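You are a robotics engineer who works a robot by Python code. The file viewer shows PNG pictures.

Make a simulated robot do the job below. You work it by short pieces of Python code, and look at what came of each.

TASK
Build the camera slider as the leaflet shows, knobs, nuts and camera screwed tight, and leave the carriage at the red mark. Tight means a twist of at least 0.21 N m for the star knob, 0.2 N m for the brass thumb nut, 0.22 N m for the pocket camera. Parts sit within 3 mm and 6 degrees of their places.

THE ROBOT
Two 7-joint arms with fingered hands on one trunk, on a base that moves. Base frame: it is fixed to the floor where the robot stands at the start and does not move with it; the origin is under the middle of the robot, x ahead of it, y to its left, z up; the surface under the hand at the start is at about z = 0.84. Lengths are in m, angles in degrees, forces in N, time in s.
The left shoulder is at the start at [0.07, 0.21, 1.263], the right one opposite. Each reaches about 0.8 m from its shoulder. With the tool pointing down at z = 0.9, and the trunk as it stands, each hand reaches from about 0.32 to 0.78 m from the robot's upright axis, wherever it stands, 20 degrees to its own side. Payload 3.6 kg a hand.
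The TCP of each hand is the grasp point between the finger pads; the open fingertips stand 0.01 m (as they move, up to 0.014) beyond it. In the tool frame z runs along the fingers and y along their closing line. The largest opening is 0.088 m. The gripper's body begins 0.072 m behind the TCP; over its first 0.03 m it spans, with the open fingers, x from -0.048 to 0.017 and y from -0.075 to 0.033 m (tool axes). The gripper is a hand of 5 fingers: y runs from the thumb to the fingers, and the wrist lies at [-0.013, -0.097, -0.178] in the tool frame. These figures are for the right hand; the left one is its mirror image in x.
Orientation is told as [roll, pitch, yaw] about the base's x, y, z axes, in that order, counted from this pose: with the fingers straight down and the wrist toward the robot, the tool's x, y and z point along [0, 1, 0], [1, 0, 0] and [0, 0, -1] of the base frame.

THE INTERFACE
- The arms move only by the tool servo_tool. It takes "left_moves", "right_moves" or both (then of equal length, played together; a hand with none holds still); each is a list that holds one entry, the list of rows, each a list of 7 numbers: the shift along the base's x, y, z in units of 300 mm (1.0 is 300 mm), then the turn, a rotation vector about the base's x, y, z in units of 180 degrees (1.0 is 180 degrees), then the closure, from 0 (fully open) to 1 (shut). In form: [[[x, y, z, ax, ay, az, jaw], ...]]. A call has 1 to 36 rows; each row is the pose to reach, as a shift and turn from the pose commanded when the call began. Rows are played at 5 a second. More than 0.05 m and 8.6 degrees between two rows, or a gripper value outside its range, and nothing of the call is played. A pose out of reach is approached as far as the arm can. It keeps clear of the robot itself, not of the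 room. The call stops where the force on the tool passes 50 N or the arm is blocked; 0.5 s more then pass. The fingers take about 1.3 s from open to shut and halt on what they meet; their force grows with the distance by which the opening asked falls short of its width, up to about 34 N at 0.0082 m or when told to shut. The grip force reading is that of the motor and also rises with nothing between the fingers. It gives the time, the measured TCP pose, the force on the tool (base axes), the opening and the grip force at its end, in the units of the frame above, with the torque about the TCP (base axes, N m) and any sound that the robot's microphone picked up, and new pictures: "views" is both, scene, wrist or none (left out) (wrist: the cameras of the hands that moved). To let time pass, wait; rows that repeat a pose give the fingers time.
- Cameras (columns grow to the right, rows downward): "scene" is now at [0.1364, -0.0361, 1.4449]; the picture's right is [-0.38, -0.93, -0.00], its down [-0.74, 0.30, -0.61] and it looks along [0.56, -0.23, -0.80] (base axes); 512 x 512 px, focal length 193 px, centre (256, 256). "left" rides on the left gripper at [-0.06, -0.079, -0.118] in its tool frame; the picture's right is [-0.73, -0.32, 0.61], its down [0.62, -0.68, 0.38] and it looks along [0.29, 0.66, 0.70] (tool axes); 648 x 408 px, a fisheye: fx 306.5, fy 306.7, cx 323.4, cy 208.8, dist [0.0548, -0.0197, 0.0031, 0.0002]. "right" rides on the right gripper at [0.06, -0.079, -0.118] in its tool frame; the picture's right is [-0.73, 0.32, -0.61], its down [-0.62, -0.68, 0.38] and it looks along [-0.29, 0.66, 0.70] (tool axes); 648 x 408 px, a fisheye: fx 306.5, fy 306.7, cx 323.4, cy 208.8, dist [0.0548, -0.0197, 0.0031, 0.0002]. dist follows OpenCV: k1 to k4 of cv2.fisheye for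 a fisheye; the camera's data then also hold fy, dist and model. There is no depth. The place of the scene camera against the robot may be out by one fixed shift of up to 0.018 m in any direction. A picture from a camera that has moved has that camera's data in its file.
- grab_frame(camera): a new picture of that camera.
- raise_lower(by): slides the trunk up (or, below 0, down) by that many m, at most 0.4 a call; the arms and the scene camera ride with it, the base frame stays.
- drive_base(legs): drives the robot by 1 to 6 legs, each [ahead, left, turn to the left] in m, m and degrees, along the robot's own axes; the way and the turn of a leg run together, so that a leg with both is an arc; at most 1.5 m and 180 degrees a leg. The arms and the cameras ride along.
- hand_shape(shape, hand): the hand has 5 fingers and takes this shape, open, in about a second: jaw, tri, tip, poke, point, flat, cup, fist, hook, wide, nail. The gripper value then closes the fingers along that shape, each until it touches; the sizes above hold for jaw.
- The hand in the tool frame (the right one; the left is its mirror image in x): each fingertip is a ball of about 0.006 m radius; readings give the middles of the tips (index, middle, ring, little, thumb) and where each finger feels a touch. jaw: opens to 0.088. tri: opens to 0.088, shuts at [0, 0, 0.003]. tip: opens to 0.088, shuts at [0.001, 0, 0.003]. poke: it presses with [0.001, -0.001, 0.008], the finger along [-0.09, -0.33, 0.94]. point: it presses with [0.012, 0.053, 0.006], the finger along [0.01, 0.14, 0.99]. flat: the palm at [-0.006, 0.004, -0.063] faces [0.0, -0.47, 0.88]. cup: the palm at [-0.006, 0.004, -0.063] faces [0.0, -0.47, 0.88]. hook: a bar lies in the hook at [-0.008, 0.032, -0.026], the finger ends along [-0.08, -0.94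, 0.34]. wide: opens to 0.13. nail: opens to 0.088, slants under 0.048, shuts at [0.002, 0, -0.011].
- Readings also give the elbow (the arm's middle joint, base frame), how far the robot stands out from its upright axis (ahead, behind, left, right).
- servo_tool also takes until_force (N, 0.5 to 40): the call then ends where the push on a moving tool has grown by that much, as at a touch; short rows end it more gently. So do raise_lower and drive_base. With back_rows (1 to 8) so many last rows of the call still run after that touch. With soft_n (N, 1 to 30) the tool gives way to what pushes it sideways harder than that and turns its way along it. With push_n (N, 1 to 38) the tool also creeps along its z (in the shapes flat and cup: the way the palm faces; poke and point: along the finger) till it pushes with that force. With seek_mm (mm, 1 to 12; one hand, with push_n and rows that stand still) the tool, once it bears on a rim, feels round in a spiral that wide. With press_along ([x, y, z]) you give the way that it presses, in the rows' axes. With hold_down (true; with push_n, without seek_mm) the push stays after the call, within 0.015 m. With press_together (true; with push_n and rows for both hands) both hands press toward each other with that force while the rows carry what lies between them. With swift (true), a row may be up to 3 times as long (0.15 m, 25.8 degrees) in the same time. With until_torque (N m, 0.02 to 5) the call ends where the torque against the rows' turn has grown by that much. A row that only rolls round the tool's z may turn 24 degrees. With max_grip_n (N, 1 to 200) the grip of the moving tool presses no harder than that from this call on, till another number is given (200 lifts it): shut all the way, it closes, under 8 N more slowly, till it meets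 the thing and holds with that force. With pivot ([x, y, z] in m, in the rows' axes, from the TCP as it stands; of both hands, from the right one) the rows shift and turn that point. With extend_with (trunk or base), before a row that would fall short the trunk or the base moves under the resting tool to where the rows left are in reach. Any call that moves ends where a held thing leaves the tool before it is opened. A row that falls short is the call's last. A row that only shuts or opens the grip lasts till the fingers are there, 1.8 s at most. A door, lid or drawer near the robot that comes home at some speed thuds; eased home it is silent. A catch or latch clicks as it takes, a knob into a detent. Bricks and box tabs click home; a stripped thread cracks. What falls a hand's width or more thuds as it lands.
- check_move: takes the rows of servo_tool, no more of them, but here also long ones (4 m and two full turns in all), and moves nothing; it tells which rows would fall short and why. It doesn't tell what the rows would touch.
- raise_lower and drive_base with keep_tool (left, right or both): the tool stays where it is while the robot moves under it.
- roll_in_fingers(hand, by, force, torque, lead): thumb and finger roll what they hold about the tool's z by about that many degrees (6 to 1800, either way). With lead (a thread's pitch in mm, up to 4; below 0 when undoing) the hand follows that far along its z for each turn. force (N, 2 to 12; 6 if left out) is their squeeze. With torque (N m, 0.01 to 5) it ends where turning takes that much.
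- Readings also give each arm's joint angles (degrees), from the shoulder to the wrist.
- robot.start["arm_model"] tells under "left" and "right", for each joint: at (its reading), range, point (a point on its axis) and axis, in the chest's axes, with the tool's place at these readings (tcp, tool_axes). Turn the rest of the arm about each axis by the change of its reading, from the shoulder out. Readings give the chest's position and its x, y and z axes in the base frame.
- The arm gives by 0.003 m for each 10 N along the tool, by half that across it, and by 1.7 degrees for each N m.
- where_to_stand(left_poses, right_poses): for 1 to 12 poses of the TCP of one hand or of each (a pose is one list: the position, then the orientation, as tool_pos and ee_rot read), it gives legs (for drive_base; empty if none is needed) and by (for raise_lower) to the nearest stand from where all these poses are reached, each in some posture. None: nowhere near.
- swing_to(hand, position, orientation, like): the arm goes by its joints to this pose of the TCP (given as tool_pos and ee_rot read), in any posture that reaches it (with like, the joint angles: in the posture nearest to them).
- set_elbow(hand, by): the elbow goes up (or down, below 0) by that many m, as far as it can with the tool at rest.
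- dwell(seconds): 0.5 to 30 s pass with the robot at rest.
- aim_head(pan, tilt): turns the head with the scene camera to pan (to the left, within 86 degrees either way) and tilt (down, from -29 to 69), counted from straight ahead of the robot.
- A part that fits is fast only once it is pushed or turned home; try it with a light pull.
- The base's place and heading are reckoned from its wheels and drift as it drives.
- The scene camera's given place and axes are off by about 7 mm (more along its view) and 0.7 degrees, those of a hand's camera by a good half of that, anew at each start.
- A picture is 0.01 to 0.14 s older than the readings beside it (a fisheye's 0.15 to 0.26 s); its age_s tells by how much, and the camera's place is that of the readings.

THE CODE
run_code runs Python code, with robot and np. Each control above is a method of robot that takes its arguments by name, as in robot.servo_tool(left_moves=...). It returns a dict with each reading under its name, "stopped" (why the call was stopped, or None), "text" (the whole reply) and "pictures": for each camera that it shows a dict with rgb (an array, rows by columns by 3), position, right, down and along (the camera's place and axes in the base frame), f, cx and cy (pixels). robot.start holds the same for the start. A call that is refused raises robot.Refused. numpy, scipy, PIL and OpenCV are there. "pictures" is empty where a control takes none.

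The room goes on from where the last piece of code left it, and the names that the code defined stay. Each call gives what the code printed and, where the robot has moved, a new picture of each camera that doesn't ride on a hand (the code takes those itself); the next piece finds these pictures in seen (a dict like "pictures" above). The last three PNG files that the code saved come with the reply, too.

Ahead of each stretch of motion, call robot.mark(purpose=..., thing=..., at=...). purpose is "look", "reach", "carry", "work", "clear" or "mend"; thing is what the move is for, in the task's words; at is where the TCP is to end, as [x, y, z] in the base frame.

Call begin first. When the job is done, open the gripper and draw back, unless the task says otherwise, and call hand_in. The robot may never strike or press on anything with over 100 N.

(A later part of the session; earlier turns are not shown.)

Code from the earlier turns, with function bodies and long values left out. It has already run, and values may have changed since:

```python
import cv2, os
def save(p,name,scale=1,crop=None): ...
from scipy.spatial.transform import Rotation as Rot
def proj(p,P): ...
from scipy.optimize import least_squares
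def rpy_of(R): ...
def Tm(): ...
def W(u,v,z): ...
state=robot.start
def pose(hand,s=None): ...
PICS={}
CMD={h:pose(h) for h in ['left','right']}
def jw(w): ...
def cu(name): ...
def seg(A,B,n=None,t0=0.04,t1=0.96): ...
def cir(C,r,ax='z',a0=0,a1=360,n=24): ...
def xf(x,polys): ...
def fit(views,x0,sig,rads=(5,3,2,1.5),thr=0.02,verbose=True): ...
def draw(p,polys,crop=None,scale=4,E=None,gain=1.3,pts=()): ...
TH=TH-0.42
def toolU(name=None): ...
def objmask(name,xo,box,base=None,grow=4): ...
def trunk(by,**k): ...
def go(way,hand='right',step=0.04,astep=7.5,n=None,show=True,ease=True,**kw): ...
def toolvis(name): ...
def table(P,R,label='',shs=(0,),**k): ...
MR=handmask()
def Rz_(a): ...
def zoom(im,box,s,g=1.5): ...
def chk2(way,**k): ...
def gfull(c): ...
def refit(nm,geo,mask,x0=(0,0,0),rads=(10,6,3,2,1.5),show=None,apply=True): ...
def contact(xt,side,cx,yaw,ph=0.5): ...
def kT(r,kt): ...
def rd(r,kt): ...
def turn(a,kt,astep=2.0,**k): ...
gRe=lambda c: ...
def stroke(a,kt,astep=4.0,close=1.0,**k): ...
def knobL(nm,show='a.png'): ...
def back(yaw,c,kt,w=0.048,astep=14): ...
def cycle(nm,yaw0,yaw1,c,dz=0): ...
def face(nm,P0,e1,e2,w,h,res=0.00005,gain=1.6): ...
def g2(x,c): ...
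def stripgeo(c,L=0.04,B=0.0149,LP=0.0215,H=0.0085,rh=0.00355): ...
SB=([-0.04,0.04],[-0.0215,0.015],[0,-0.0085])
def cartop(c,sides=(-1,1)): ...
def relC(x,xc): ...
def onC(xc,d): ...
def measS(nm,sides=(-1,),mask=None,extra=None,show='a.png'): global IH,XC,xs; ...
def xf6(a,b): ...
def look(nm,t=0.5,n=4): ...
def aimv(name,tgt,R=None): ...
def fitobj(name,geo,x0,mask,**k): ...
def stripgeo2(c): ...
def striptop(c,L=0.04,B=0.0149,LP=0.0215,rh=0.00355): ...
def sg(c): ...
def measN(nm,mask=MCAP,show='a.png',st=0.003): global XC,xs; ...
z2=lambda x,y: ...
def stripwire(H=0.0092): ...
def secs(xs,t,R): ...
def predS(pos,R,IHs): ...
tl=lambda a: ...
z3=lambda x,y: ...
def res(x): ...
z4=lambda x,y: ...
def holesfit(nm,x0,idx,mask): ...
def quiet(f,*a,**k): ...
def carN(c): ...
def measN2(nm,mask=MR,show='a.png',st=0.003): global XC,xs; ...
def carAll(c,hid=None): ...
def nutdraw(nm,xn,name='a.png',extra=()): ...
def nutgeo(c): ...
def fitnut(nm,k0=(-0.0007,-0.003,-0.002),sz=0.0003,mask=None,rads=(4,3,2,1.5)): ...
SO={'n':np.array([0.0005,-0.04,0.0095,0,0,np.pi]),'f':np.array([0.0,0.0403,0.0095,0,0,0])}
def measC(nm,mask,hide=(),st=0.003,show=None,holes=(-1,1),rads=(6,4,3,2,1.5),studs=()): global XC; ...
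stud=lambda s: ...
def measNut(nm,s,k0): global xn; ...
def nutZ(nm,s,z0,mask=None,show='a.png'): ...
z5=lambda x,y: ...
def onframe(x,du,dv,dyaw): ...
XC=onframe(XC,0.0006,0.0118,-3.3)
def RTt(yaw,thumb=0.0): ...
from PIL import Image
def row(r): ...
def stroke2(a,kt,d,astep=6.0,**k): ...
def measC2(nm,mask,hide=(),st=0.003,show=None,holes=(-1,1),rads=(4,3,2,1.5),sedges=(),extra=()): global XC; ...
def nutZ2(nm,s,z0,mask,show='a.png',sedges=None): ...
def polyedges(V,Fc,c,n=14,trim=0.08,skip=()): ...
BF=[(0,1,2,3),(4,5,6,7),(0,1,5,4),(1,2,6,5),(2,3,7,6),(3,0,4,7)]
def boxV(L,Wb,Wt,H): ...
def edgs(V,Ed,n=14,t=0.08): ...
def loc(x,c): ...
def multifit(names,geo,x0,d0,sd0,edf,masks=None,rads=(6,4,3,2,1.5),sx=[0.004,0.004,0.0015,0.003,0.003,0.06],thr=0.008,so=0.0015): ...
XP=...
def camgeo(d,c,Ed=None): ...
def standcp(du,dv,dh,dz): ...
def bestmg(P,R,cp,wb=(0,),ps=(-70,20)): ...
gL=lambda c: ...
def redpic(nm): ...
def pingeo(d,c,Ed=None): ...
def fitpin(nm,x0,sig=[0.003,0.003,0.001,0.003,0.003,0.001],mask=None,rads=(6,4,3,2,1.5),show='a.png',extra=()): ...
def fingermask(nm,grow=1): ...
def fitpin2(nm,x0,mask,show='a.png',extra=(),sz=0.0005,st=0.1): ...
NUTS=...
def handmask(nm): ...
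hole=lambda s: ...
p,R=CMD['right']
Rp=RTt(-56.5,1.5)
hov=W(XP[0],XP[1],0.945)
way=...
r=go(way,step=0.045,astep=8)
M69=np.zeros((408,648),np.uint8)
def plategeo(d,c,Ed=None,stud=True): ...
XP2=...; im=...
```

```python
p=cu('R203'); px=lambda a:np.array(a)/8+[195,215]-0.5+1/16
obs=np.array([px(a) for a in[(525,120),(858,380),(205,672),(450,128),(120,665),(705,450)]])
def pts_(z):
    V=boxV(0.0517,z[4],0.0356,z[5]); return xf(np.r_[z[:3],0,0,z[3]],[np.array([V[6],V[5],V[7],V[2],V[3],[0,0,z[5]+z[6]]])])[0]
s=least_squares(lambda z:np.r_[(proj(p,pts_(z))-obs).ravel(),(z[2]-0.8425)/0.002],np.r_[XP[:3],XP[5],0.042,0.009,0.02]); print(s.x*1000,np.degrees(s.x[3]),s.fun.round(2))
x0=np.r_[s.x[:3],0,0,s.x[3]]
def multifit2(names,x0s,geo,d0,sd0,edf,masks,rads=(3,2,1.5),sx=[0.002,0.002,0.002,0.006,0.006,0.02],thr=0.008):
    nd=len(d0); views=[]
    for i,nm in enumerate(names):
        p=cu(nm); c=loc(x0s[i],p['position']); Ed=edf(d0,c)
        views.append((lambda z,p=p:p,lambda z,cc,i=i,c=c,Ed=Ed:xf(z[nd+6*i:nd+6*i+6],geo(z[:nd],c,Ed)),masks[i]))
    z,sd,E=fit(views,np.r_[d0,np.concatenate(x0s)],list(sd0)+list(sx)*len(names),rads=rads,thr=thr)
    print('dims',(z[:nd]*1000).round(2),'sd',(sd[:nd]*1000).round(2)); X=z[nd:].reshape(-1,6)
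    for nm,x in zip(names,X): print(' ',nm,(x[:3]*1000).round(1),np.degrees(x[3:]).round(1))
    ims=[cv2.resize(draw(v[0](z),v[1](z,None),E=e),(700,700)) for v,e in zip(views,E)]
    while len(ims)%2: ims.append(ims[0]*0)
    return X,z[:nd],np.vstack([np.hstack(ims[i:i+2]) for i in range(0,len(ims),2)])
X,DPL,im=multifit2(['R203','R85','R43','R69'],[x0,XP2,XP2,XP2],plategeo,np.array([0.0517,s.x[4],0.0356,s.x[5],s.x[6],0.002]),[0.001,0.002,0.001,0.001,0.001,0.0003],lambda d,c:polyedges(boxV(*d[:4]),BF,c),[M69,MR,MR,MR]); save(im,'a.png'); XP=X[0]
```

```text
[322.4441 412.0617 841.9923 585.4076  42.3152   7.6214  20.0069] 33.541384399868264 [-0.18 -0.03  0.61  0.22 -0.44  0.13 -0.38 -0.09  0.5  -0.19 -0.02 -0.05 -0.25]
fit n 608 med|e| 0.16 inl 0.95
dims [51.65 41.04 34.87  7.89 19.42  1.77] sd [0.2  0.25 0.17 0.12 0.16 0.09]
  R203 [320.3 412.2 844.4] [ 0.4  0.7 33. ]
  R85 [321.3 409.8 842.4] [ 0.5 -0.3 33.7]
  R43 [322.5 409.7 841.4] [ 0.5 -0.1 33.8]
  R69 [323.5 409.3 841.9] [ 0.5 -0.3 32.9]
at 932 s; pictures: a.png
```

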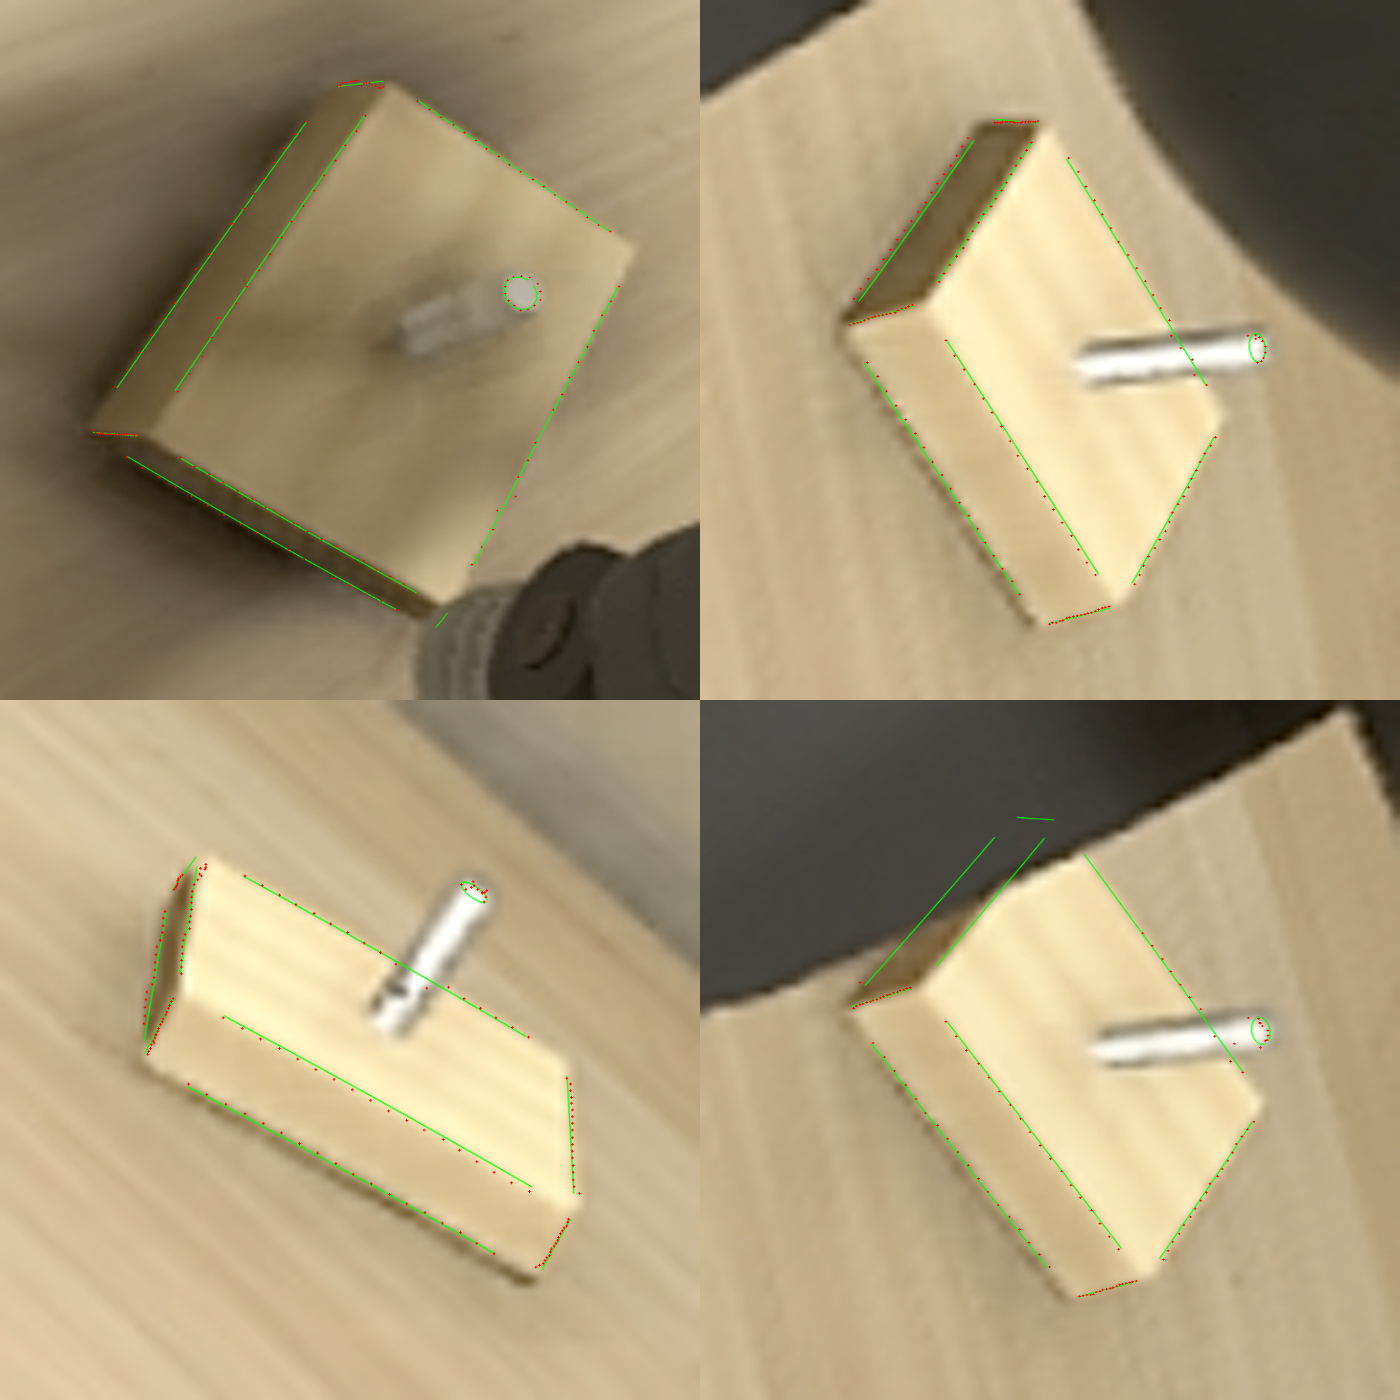

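```python
Rg=RTt(33.2-90,1.8); Ru=Tm().T@Rg; kq=np.array([0.0,-0.0015,0.0095])
pc,Rc=aimv('R203',XP[:3]-Ru@kq,Rg)
r=go([(pc+[0,0,0.02],Rc,None,0.02),(pc+[0,0,0.004],Rc,jw(0.064),0.01)],show=False)
look('R204'); t,R=toolvis('R204')
def fitplate(nm,x0,mask,sig=[0.002,0.002,0.0015,0.006,0.006,0.02],rads=(5,3,2,1.5),show='a.png',extra=(),d=None,skip=()):
    d=DPL if d is None else d
    p=cu(nm); c=loc(x0,p['position']); Ed=polyedges(boxV(*d[:4]),BF,c,skip=skip)
    x,sd,E=fit([(lambda x:p,lambda x,cc:xf(x,plategeo(d,c,Ed)),mask)],x0,sig,rads=rads,thr=0.006); t,R=toolvis(nm)
    print(' plate',(x[:3]*1000).round(2),Rot.from_rotvec(x[3:]).as_euler('xyz',degrees=True).round(2),'sd',(sd[:3]*1000).round(2),np.degrees(sd[3:]).round(2),'in tool',(R.T@(x[:3]-t)*1000).round(2))
    if show:
        G=xf(x,plategeo(d,c,Ed))+list(extra); cr=(215,200,395,370)
        save(np.hstack([draw(p,G,crop=cr,scale=4.6,E=E[0],gain=1.6),draw(p,[],crop=cr,scale=4.6,gain=1.6)]),show)
    return x
xq=fitplate('R204',XP,M69); print(state['right_fingertips'],state['right_joint angles'],rpy_of(Tm()@R)-[0,0,TH])
```

```text
fit n 127 med|e| 0.30 inl 0.85
 plate [318.67 412.84 845.14] [ 0.76  1.29 32.74] sd [0.19 0.05 0.23] [0.21 0.19 0.17] in tool [ 0.71 -3.01 12.87]
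[[0.0077, 0.0379, 0.0042], [-0.0073, 0.0395, 0.003], [-0.0205, -0.0068, -0.0458], [-0.0306, -0.0064, -0.0524], [0.0001, -0.0378, 0.0029]] [64.1, 38.5, -100.6, 48.2, 52.3, -71.2, 120.7] [  0.0913  -1.4876 -56.8502]
at 933 s; pictures: scene, a.png
```

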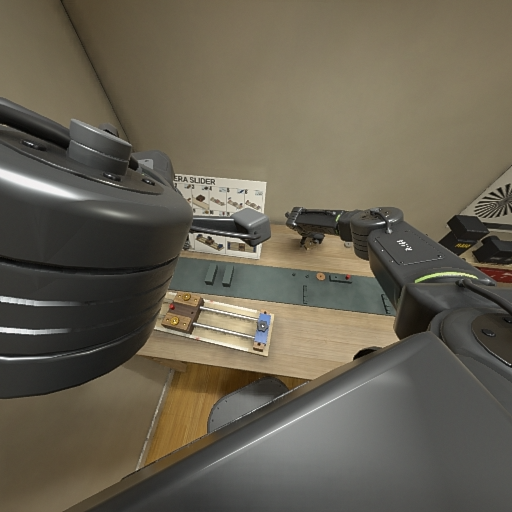

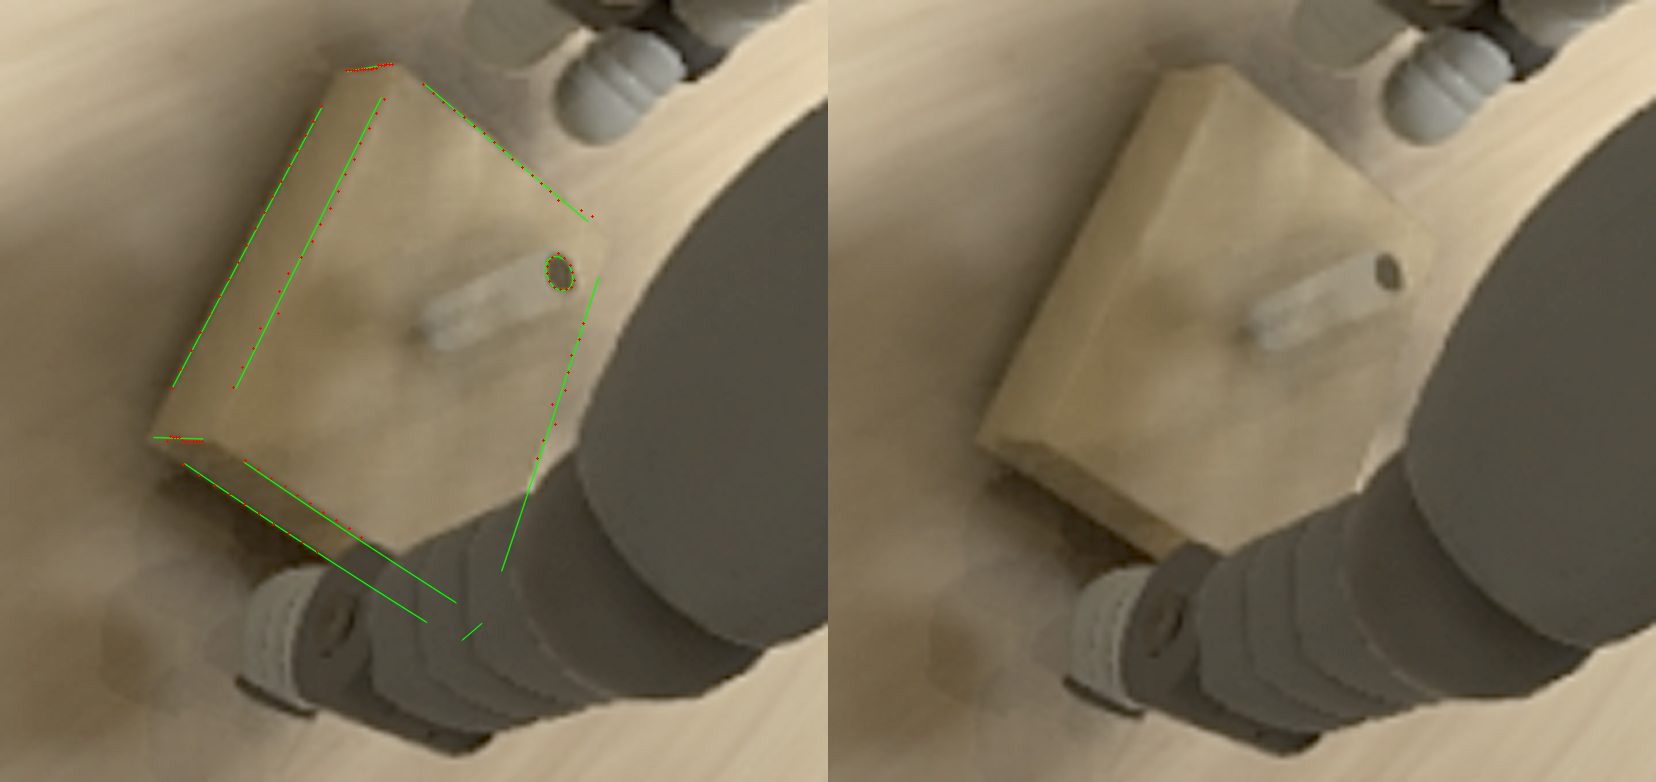

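```python
p,R=CMD['right']; p1=p+R@np.array([0.0005,-0.0012,0])
r=go([(p1-[0,0,0.002],R,None),(p1-[0,0,0.0065],R,None,0.0012)],until_force=2.5)
look('R205',n=8); xq=fitplate('R205',xq,M69); print(state['right_fingertips'],state.get('right_touch'),state['right_mean force'])
```

```text
t 935.1 stopped: None
  right uvz [0.316  0.4143 0.852 ] rot [ -0.   -1.4 -56.9] F(uvz) [0.  0.7 0.1] T [-0.07  0.01 -0.01] w 0.0651 gf 0.1 q [63.3, 37.1, -100.3, 45.8, 52.4, -70.4, 120.2]
   right joints allow a turn about the tool's z of : [10.0, -90.0]
  err mm [-1.7  1.3  0.3] deg [-0.16  0.23 -0.05] chest z 1.3117 elbow [0.3928 0.1518 1.1896]
fit n 100 med|e| 0.33 inl 0.87
 plate [318.82 412.68 844.61] [ 0.6   1.38 32.6 ] sd [0.33 0.07 0.46] [0.31 0.3  0.18] in tool [-0.76 -1.33  7.04]
[[0.0077, 0.0379, 0.0042], [-0.0073, 0.0395, 0.003], [-0.0205, -0.0068, -0.0458], [-0.0306, -0.0064, -0.0524], [0.0001, -0.0378, 0.0029]] None [-0.12, 0.28, -0.22]
at 936 s; pictures: scene, a.png
```

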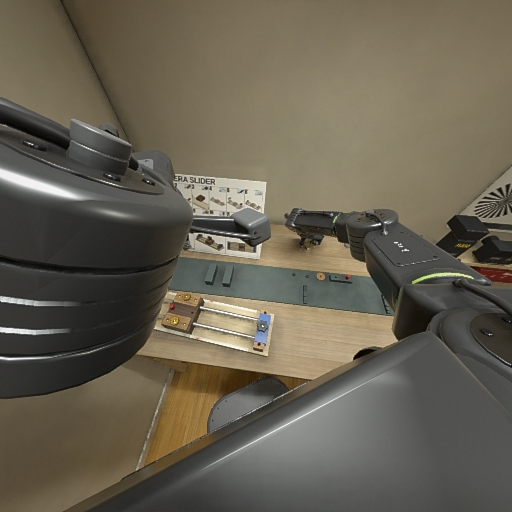

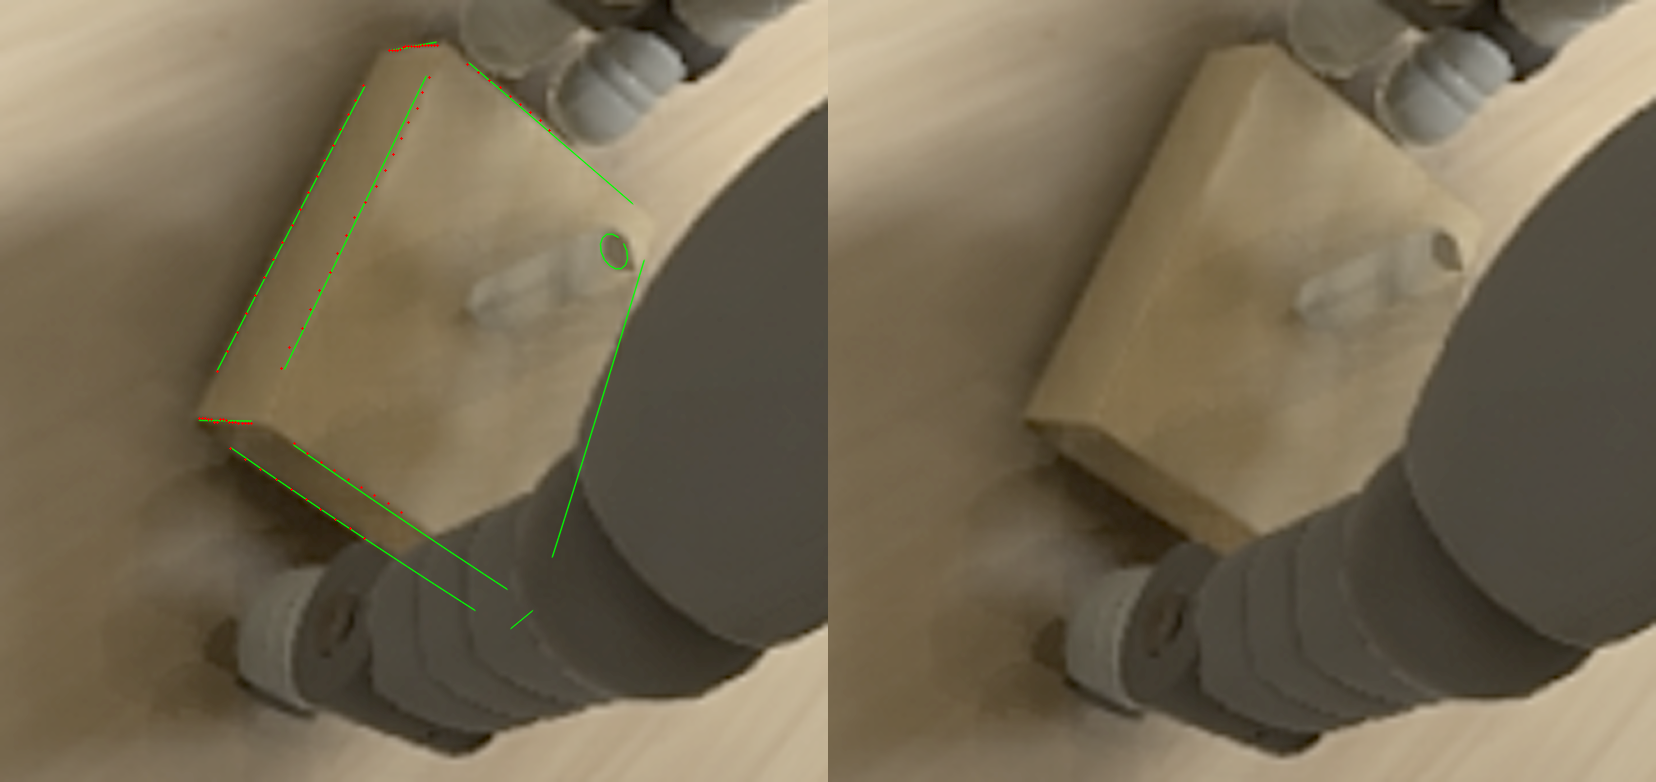

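```python
p,R=CMD['right']
r=go([(p-[0,0,0.003],R,None,0.0008)],until_force=2.0)
look('R206',n=8); xq=fitplate('R206',xq,M69); print(state['right_fingertips'],state.get('right_touch'),state['right_mean force'])
```

```text
t 937.0 stopped: stopped in row 4 (right hand): the force on the tool changed by as much as was asked; the commanded pose now lies on the row's line, as far along as the tool got
  right uvz [0.3172 0.4147 0.8486] rot [  0.1  -1.2 -56.9] F(uvz) [0.6 0.2 1.1] T [-0.03  0.04  0.  ] w 0.0658 gf 0.1 q [63.0, 36.7, -100.1, 44.8, 52.5, -69.9, 119.7]
   right_touch : [None, None, None, None, [0.0033, -0.044, 0.0087]]
   right joints allow a turn about the tool's z of : [10.0, -90.0]
   stopped in row 4 (right hand) : the force on the tool changed by as much as was asked; the commanded pose now lies on the row's line, as far along as the tool got
  (CMD reset to measured)
  err mm [-0.4  1.7 -0.1] deg [-0.18  0.45 -0.04] chest z 1.3117 elbow [0.3888 0.1491 1.1879]
fit n 92 med|e| 0.20 inl 0.88
 plate [318.69 413.41 844.65] [ 0.6   1.54 32.38] sd [0.35 0.07 0.49] [0.31 0.29 0.18] in tool [-1.   -2.04  5.09]
[[0.0077, 0.0379, 0.0042], [-0.0073, 0.0395, 0.003], [-0.0205, -0.0068, -0.0458], [-0.0306, -0.0064, -0.0524], [0.0001, -0.0392, 0.003]] [None, None, None, None, [0.0039, -0.0429, 0.0085]] [0.46, -0.55, 1.36]
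at 938 s; pictures: scene, a.png
```

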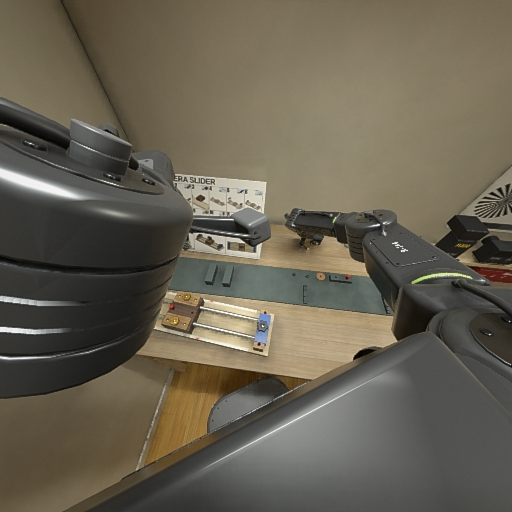

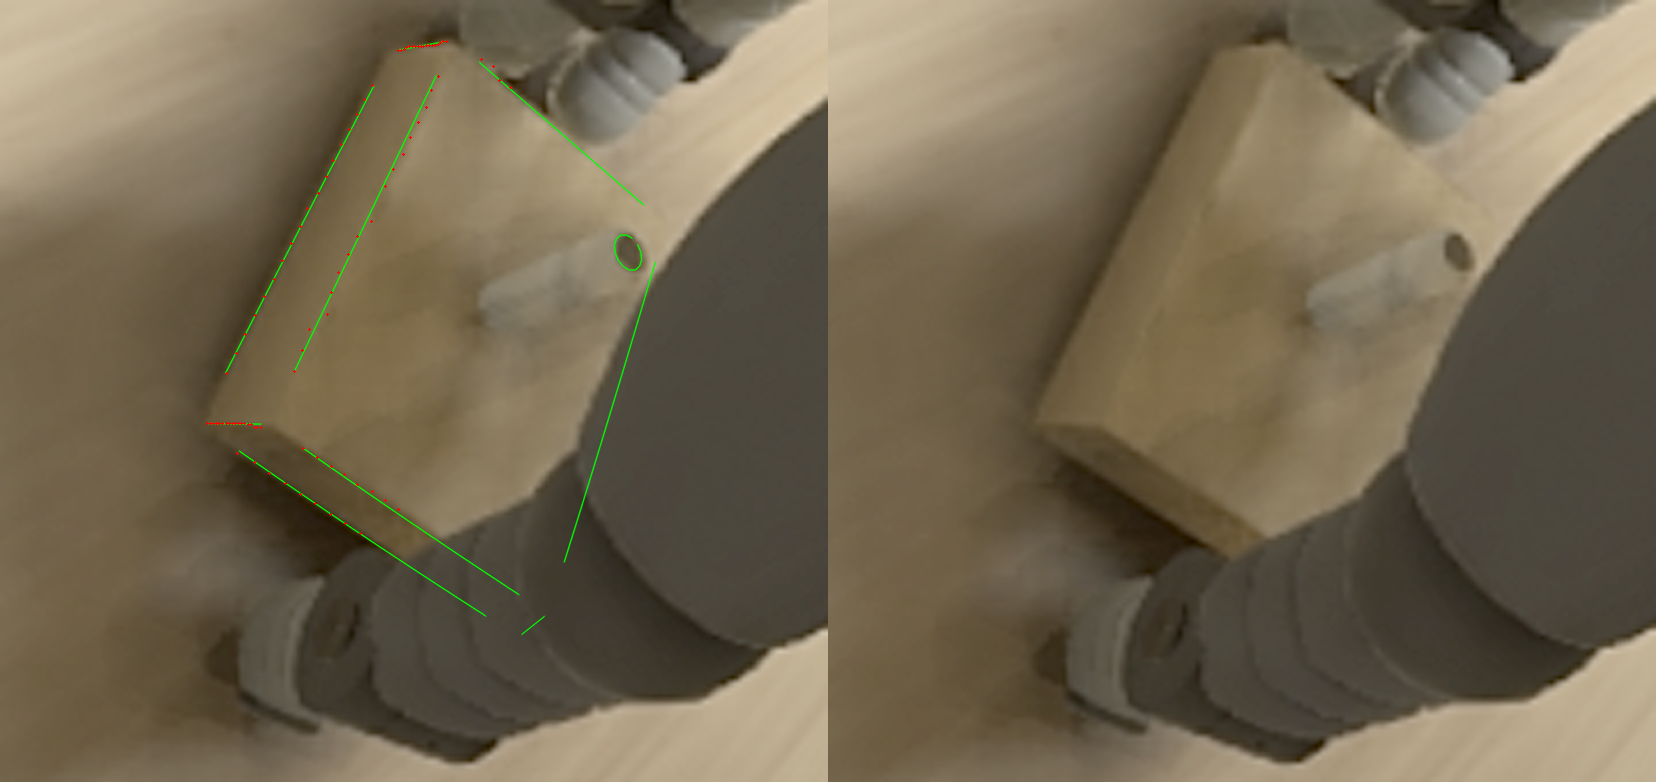

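```python
p,R=CMD['right']; p1=p+R@np.array([-0.0006,0.0,0])+[0,0,0.0011]
r=go([(p1,R,None),(p1,R,1.0)],max_grip_n=8,show=False,ease=False)
look('R207',n=8); print(state['right_grip_width'],state['right_finger_force'],state.get('right_touch'),state['right_mean force'],state['right_fingertips'],toolU()[0])
M52=M69.copy(); cv2.fillPoly(M52,[(np.array([(600,400),(660,350),(740,400),(700,500),(650,470),(600,450)])/2).astype(np.int32)],1); cv2.fillPoly(M52,[(np.array([(535,625),(590,610),(680,575),(700,640),(540,700)])/2).astype(np.int32)],1)
xq=fitplate('R207',xq,M52)
```

```text
0.0472 7.9 [[0.0078, 0.0252, 0.004], [-0.007, 0.025, 0.0026], None, None, [0.0, -0.0269, 0.0035]] [-0.12, -0.21, 0.1] [[0.007, 0.0291, 0.0029], [-0.0069, 0.0291, 0.0028], [-0.0209, -0.0061, -0.0505], [-0.0301, -0.0073, -0.0554], [-0.0002, -0.0311, 0.0025]] [0.319  0.4145 0.8511]
fit n 51 med|e| 0.13 inl 0.84
 plate [320.44 413.63 844.55] [ 0.64  1.59 31.3 ] sd [0.31 0.08 0.46] [0.31 0.29 0.2 ] in tool [ 0.67 -0.45  6.64]
at 940 s; pictures: scene, a.png
```

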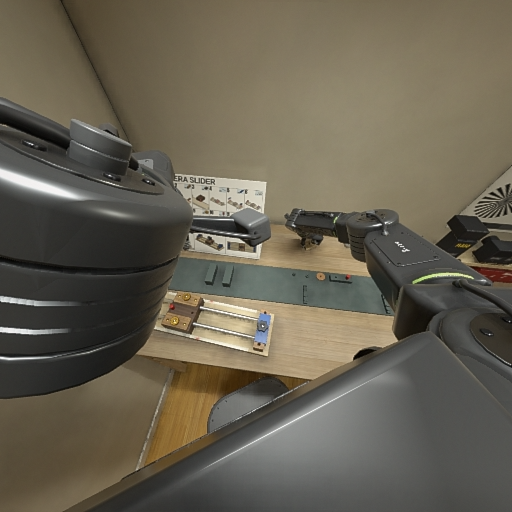

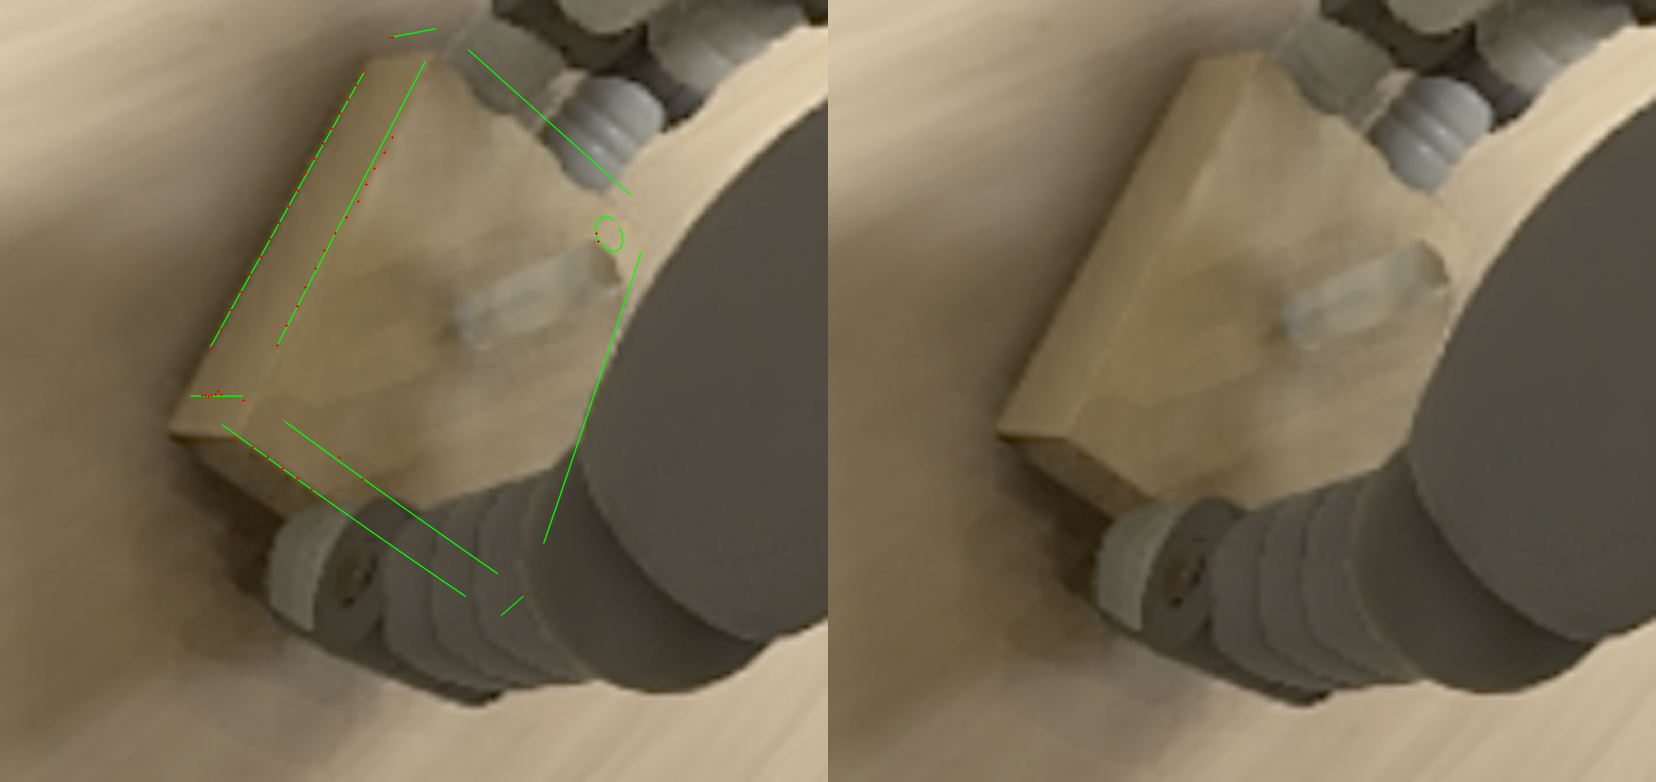

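```python
t,R=toolvis('R207'); x7=np.r_[t+R@np.array([0.0003,-0.0038,0.007]),0,0,np.radians(32.5)]
def ztop(nm,x,dz):  # slide a pose along the line of sight by dz in height
    c=cu(nm)['position']; y=x.copy(); y[:3]=c+(x[:3]-c)*(1+dz/(x[2]-c[2])); return y
xs=[]
for nm,k in (('R203',None),('R204',(0.0007,-0.003,0.0129)),('R205',(-0.0008,-0.0013,0.007)),('R206',(-0.001,-0.002,0.0051))):
    t,R=toolvis(nm); xs.append(np.r_[XP[:3] if k is None else t+R@np.array(k),0,0,np.radians(32.8)])
xs.append(x7)
X,D2,im=multifit2(['R203','R204','R205','R206','R207'],xs,plategeo,np.array([0.052,0.0425,0.0347,0.008,0.0195,0.0018]),[0.00005,0.002,0.001,0.001,0.001,0.0002],lambda d,c:polyedges(boxV(*d[:4]),BF,c),[M69]*4+[M52],sx=[0.002,0.002,0.003,0.005,0.005,0.02],rads=(4,3,2,1.5,1.5)); save(im[700:],'a.png')
for nm,x in zip(['R203','R204','R205','R206','R207'],X): t,R=toolvis(nm); print(nm,(R.T@(x[:3]-t)*1000).round(2))
```

```text
fit n 530 med|e| 0.15 inl 0.93
dims [51.98 41.93 34.96  8.77 20.2   1.83] sd [0.05 0.14 0.11 0.12 0.15 0.06]
  R203 [321.5 412.1 841.7] [ 0.1  0.2 33. ]
  R204 [321.  412.8 842. ] [ 0.1  0.2 33.4]
  R205 [321.1 412.6 841.8] [ 0.1  0.2 33.1]
  R206 [320.8 413.3 842.2] [-0.1  0.2 32.8]
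  R207 [318.8 411.3 842.6] [-0.   0.1 32. ]
R203 [ 6.18 -1.37 53.75]
R204 [-0.61 -1.21 16.08]
R205 [-2.12  0.46  9.93]
R206 [-2.22 -0.41  7.57]
R207 [-0.4  -3.18  8.53]
at 940 s; pictures: a.png
```

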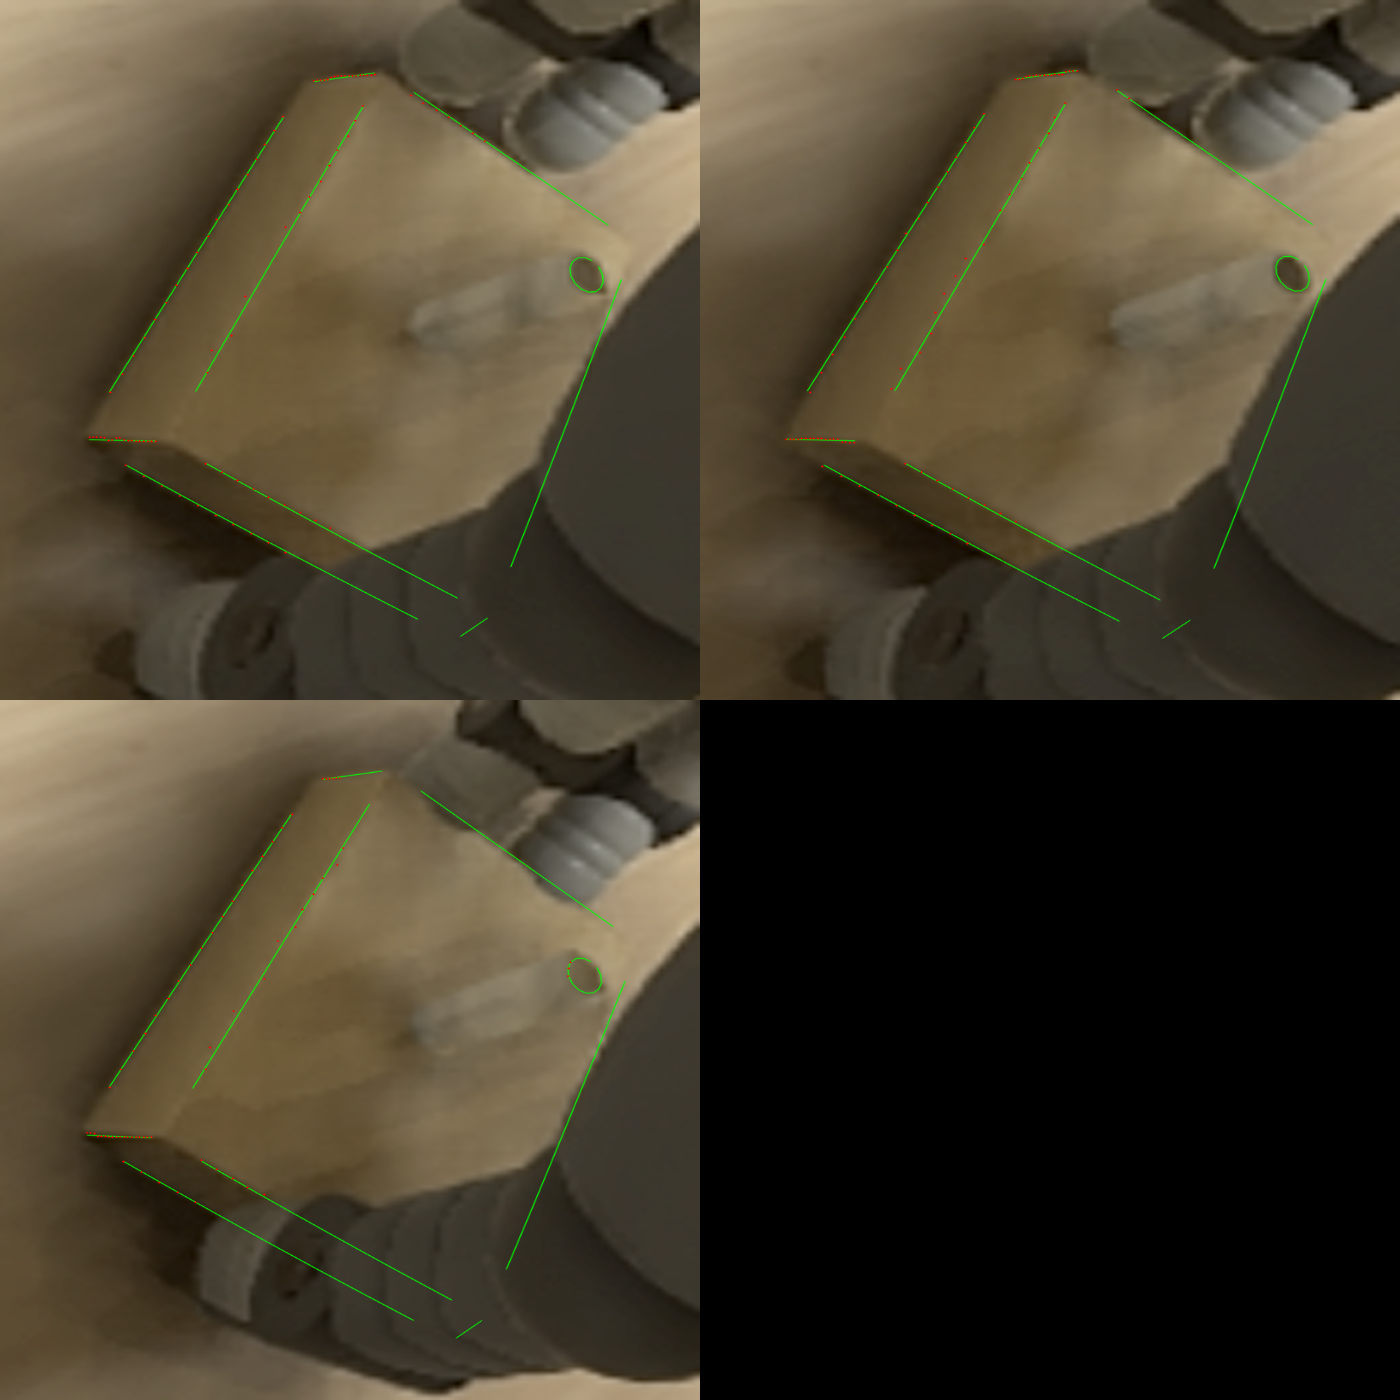

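```python
DPL=D2.copy(); xq=X[4]; t,R=toolvis('R207'); kq=R.T@(xq[:3]-t); Rq=R.T@Rot.from_rotvec(xq[3:]).as_matrix()
# hand yaw at the carriage: plate heading 180 + carriage heading
p,Rc=CMD['right']; dy=(180+np.degrees(XC[5]))-np.degrees(xq[5]); print(dy)
Rn=Rz_(dy)@Rc; tgq=onC(XC,[0.045+0.026+0.002,0,0.016]); pt=W(*tgq)-Rn@kq
robot.mark(purpose='carry',thing='dovetail plate',at=[float(x) for x in W(*onC(XC,[0.012,0,0.011]))])
way=[(p+[0,0,0.012],Rc,None,0.008),(p+Tm()@[-0.005,-0.02,0.06],Rz_(8)@Rc,None,0.03),(W(0.22,0.22,0.965),Rz_(70)@Rc,None),(W(0.06,0.04,0.965),Rz_(dy-12)@Rc,None),(pt+Tm()@[0.008,0.004,0.018],Rn,None,0.03),(pt,Rn,None,0.012)]
rr=chk2(way,step=0.045,astep=8)
if 'every row is in reach' in rr['text']:
    r=go(way,step=0.045,astep=8); look('R208',n=8)
    Image.fromarray(PICS['R208']['rgb']).resize((1296,816),Image.LANCZOS).save('a.png')
```

```text
146.8713450037535
26 every row is in reach
t 946.3 stopped: None
  right uvz [ 0.0025 -0.0016  0.925 ] rot [ 0.1 -1.5 89.8] F(uvz) [0.6 0.2 0. ] T [-0.01 -0.02  0.  ] w 0.0466 gf 8.2 q [78.5, 24.7, -119.3, 113.3, 24.9, -40.7, 67.3]
   right_touch : [[0.008, 0.025, 0.0035], [-0.007, 0.0248, 0.0032], None, None, [-0.0002, -0.0272, 0.0029]]
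   right joints allow a turn about the tool's z of : [120.0, -40.0]
  err mm [ 0.4 -0.2  2.9] deg [ 0.    0.3  -0.17] chest z 1.3088 elbow [0.3163 0.1615 1.2361]
at 947 s; pictures: scene, a.png
```

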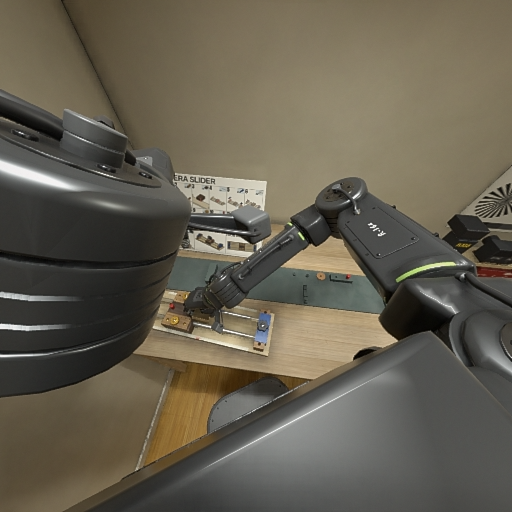

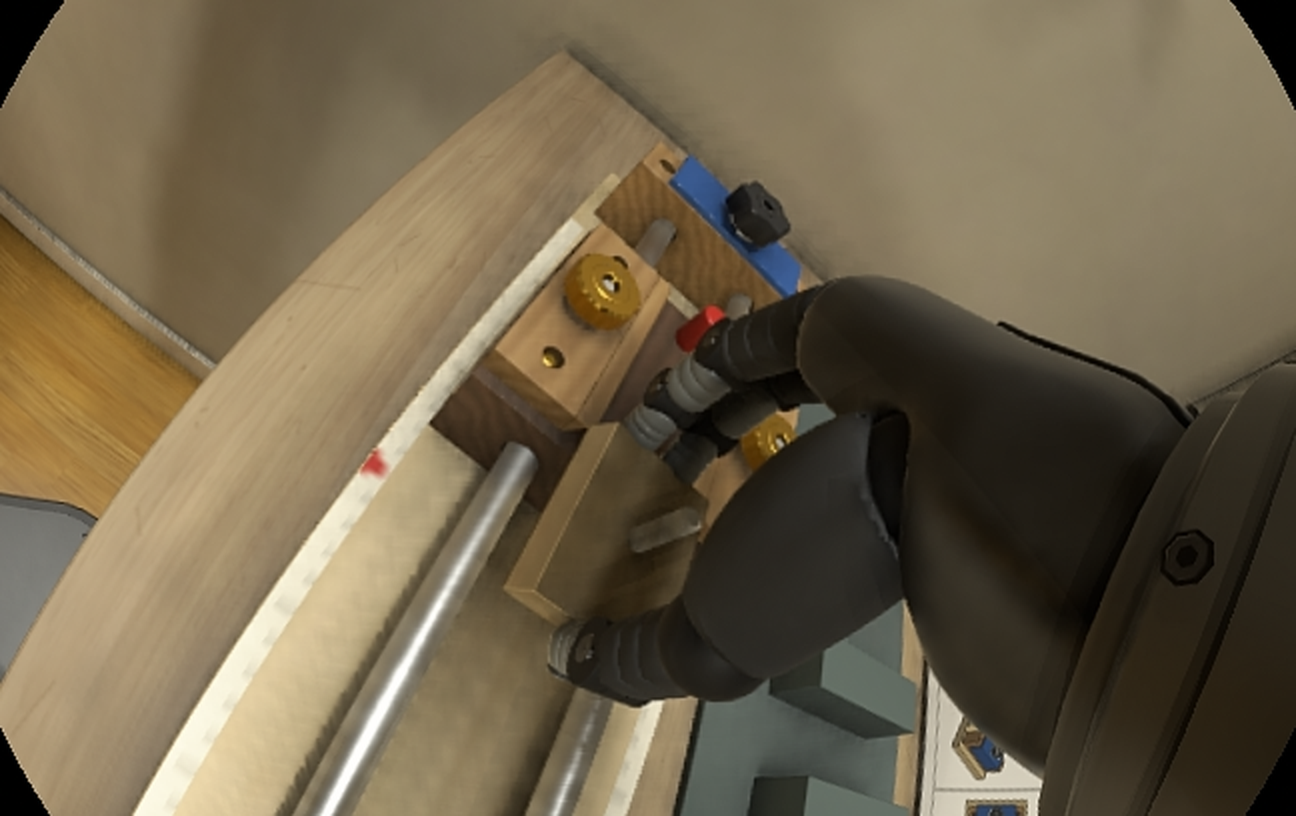

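```python
MPL=np.zeros((408,648),np.uint8)
cv2.fillPoly(MPL,[(np.array([(618,420),(650,375),(715,315),(800,285),(880,265),(1296,350),(1296,816),(1030,816),(900,620),(760,700),(635,715),(542,675),(545,625),(590,610),(680,595),(688,550),(712,505),(670,478)])/2).astype(np.int32)],1)
PB=([-0.026,0.026],[-0.021,0.021],[-0.002,0.009])
def measP(nm,holes=(),sed=[('n',0),('n',1),('n',2),('n',3)],sz=0.0004,show=True):
    global xq
    t,R=toolvis(nm); x0=np.r_[t+R@kq,Rot.from_matrix(R@Rq).as_rotvec()]
    p=cu(nm); c=loc(x0,p['position']); Ed=polyedges(boxV(*DPL[:4]),BF,c); G=plategeo(DPL,c,Ed)
    z,sd,E=fit([(lambda z:p,lambda z,cc:xf(xf6(x0,z),G),MPL)],np.zeros(6),[0.002,0.002,sz,0.02,0.02,0.03],rads=(4,3,2,1.5),thr=0.006); xq=xf6(x0,z)
    print(' plate moved in hand',(z[:3]*1000).round(2),np.degrees(z[3:]).round(2),'sd',np.degrees(sd[3:]).round(2))
    # carriage
    global XC
    M=objmask(nm,xq,PB,MPL,2)
    for xo,box in NUTS()+[(xf6(XC,np.r_[-0.033,0,0,0,0,0]),([-0.006,0.006],[-0.006,0.006],[0,0.0185]))]: M=objmask(nm,xo,box,M,1)
    M2=M
    for k in'nf': M2=objmask(nm,xf6(XC,SO[k]),SB,M2,1)
    a=0.045;b=0.055;h=0.0357; c0=loc(XC,p['position'])
    G0=[seg((-a,-0.02,0),(-a,0.02,0),14),seg((a,-b,0),(a,b,0),30),seg((a,-b,-h),(a,b,-h),30),seg((a,-b,0),(a,-b,-h),12)]+[cir((s*0.033,0,0),0.00345,n=24) for s in holes]
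    st_=striptop(0); G1=[]
    for k in'nf': G1+=xf(SO[k],[st_[4],st_[6]]+[st_[i] for kk,i in sed if kk==k])
    G2=[cir((0,s*0.04,0.0215),0.0032,n=16) for s in(-1,1)]
    x,sd,E2=fit([(lambda x:p,lambda x,c:xf(x,G0),M2),(lambda x:p,lambda x,c:xf(x,G1),M),(lambda x:p,lambda x,c:xf(x,G2),MPL)],XC,[0.004]*3+[0.005,0.005,0.02],rads=(7,5,3,2,1.5),thr=0.006); XC=x
    print(' car',(XC[:3]*1000).round(2),np.degrees(XC[3:]).round(2),'sd',(sd[:3]*1000).round(2),np.degrees(sd[3:]).round(2))
    xr=xf6(xq,np.r_[0,0,0,0,0,np.pi]); rl=relC(xr,XC); print(' plate rel',rl.round(2),'lead',relC(xf6(xr,np.r_[-0.026,0,0,0,0,0]),XC)[:3].round(2),'tail',relC(xf6(xr,np.r_[0.026,0,0,0,0,0]),XC)[:3].round(2))
    if show: save(draw(p,xf(xq,G)+xf(XC,G0+G1+G2),E=[np.concatenate(a) for a in zip(*(E+E2))],crop=(190,95,430,345),scale=4.4,gain=1.6),'a.png')
    return xr
xr=measP('R208')
```

```text
fit n 93 med|e| 0.26 inl 0.89
 plate moved in hand [ 0.34  0.06 -0.37] [1.6  0.04 0.  ] sd [0.38 0.32 0.18]
fit n 143 med|e| 0.12 inl 0.94
 car [-68.24   0.76 897.18] [ 0.17  0.16 -1.34] sd [0.22 0.07 0.23] [0.17 0.11 0.12]
 plate rel [73.16 -1.3  18.12 -1.78 -0.2  -0.04] lead [47.16 -1.28 18.03] tail [99.16 -1.31 18.21]
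at 947 s; pictures: a.png
```

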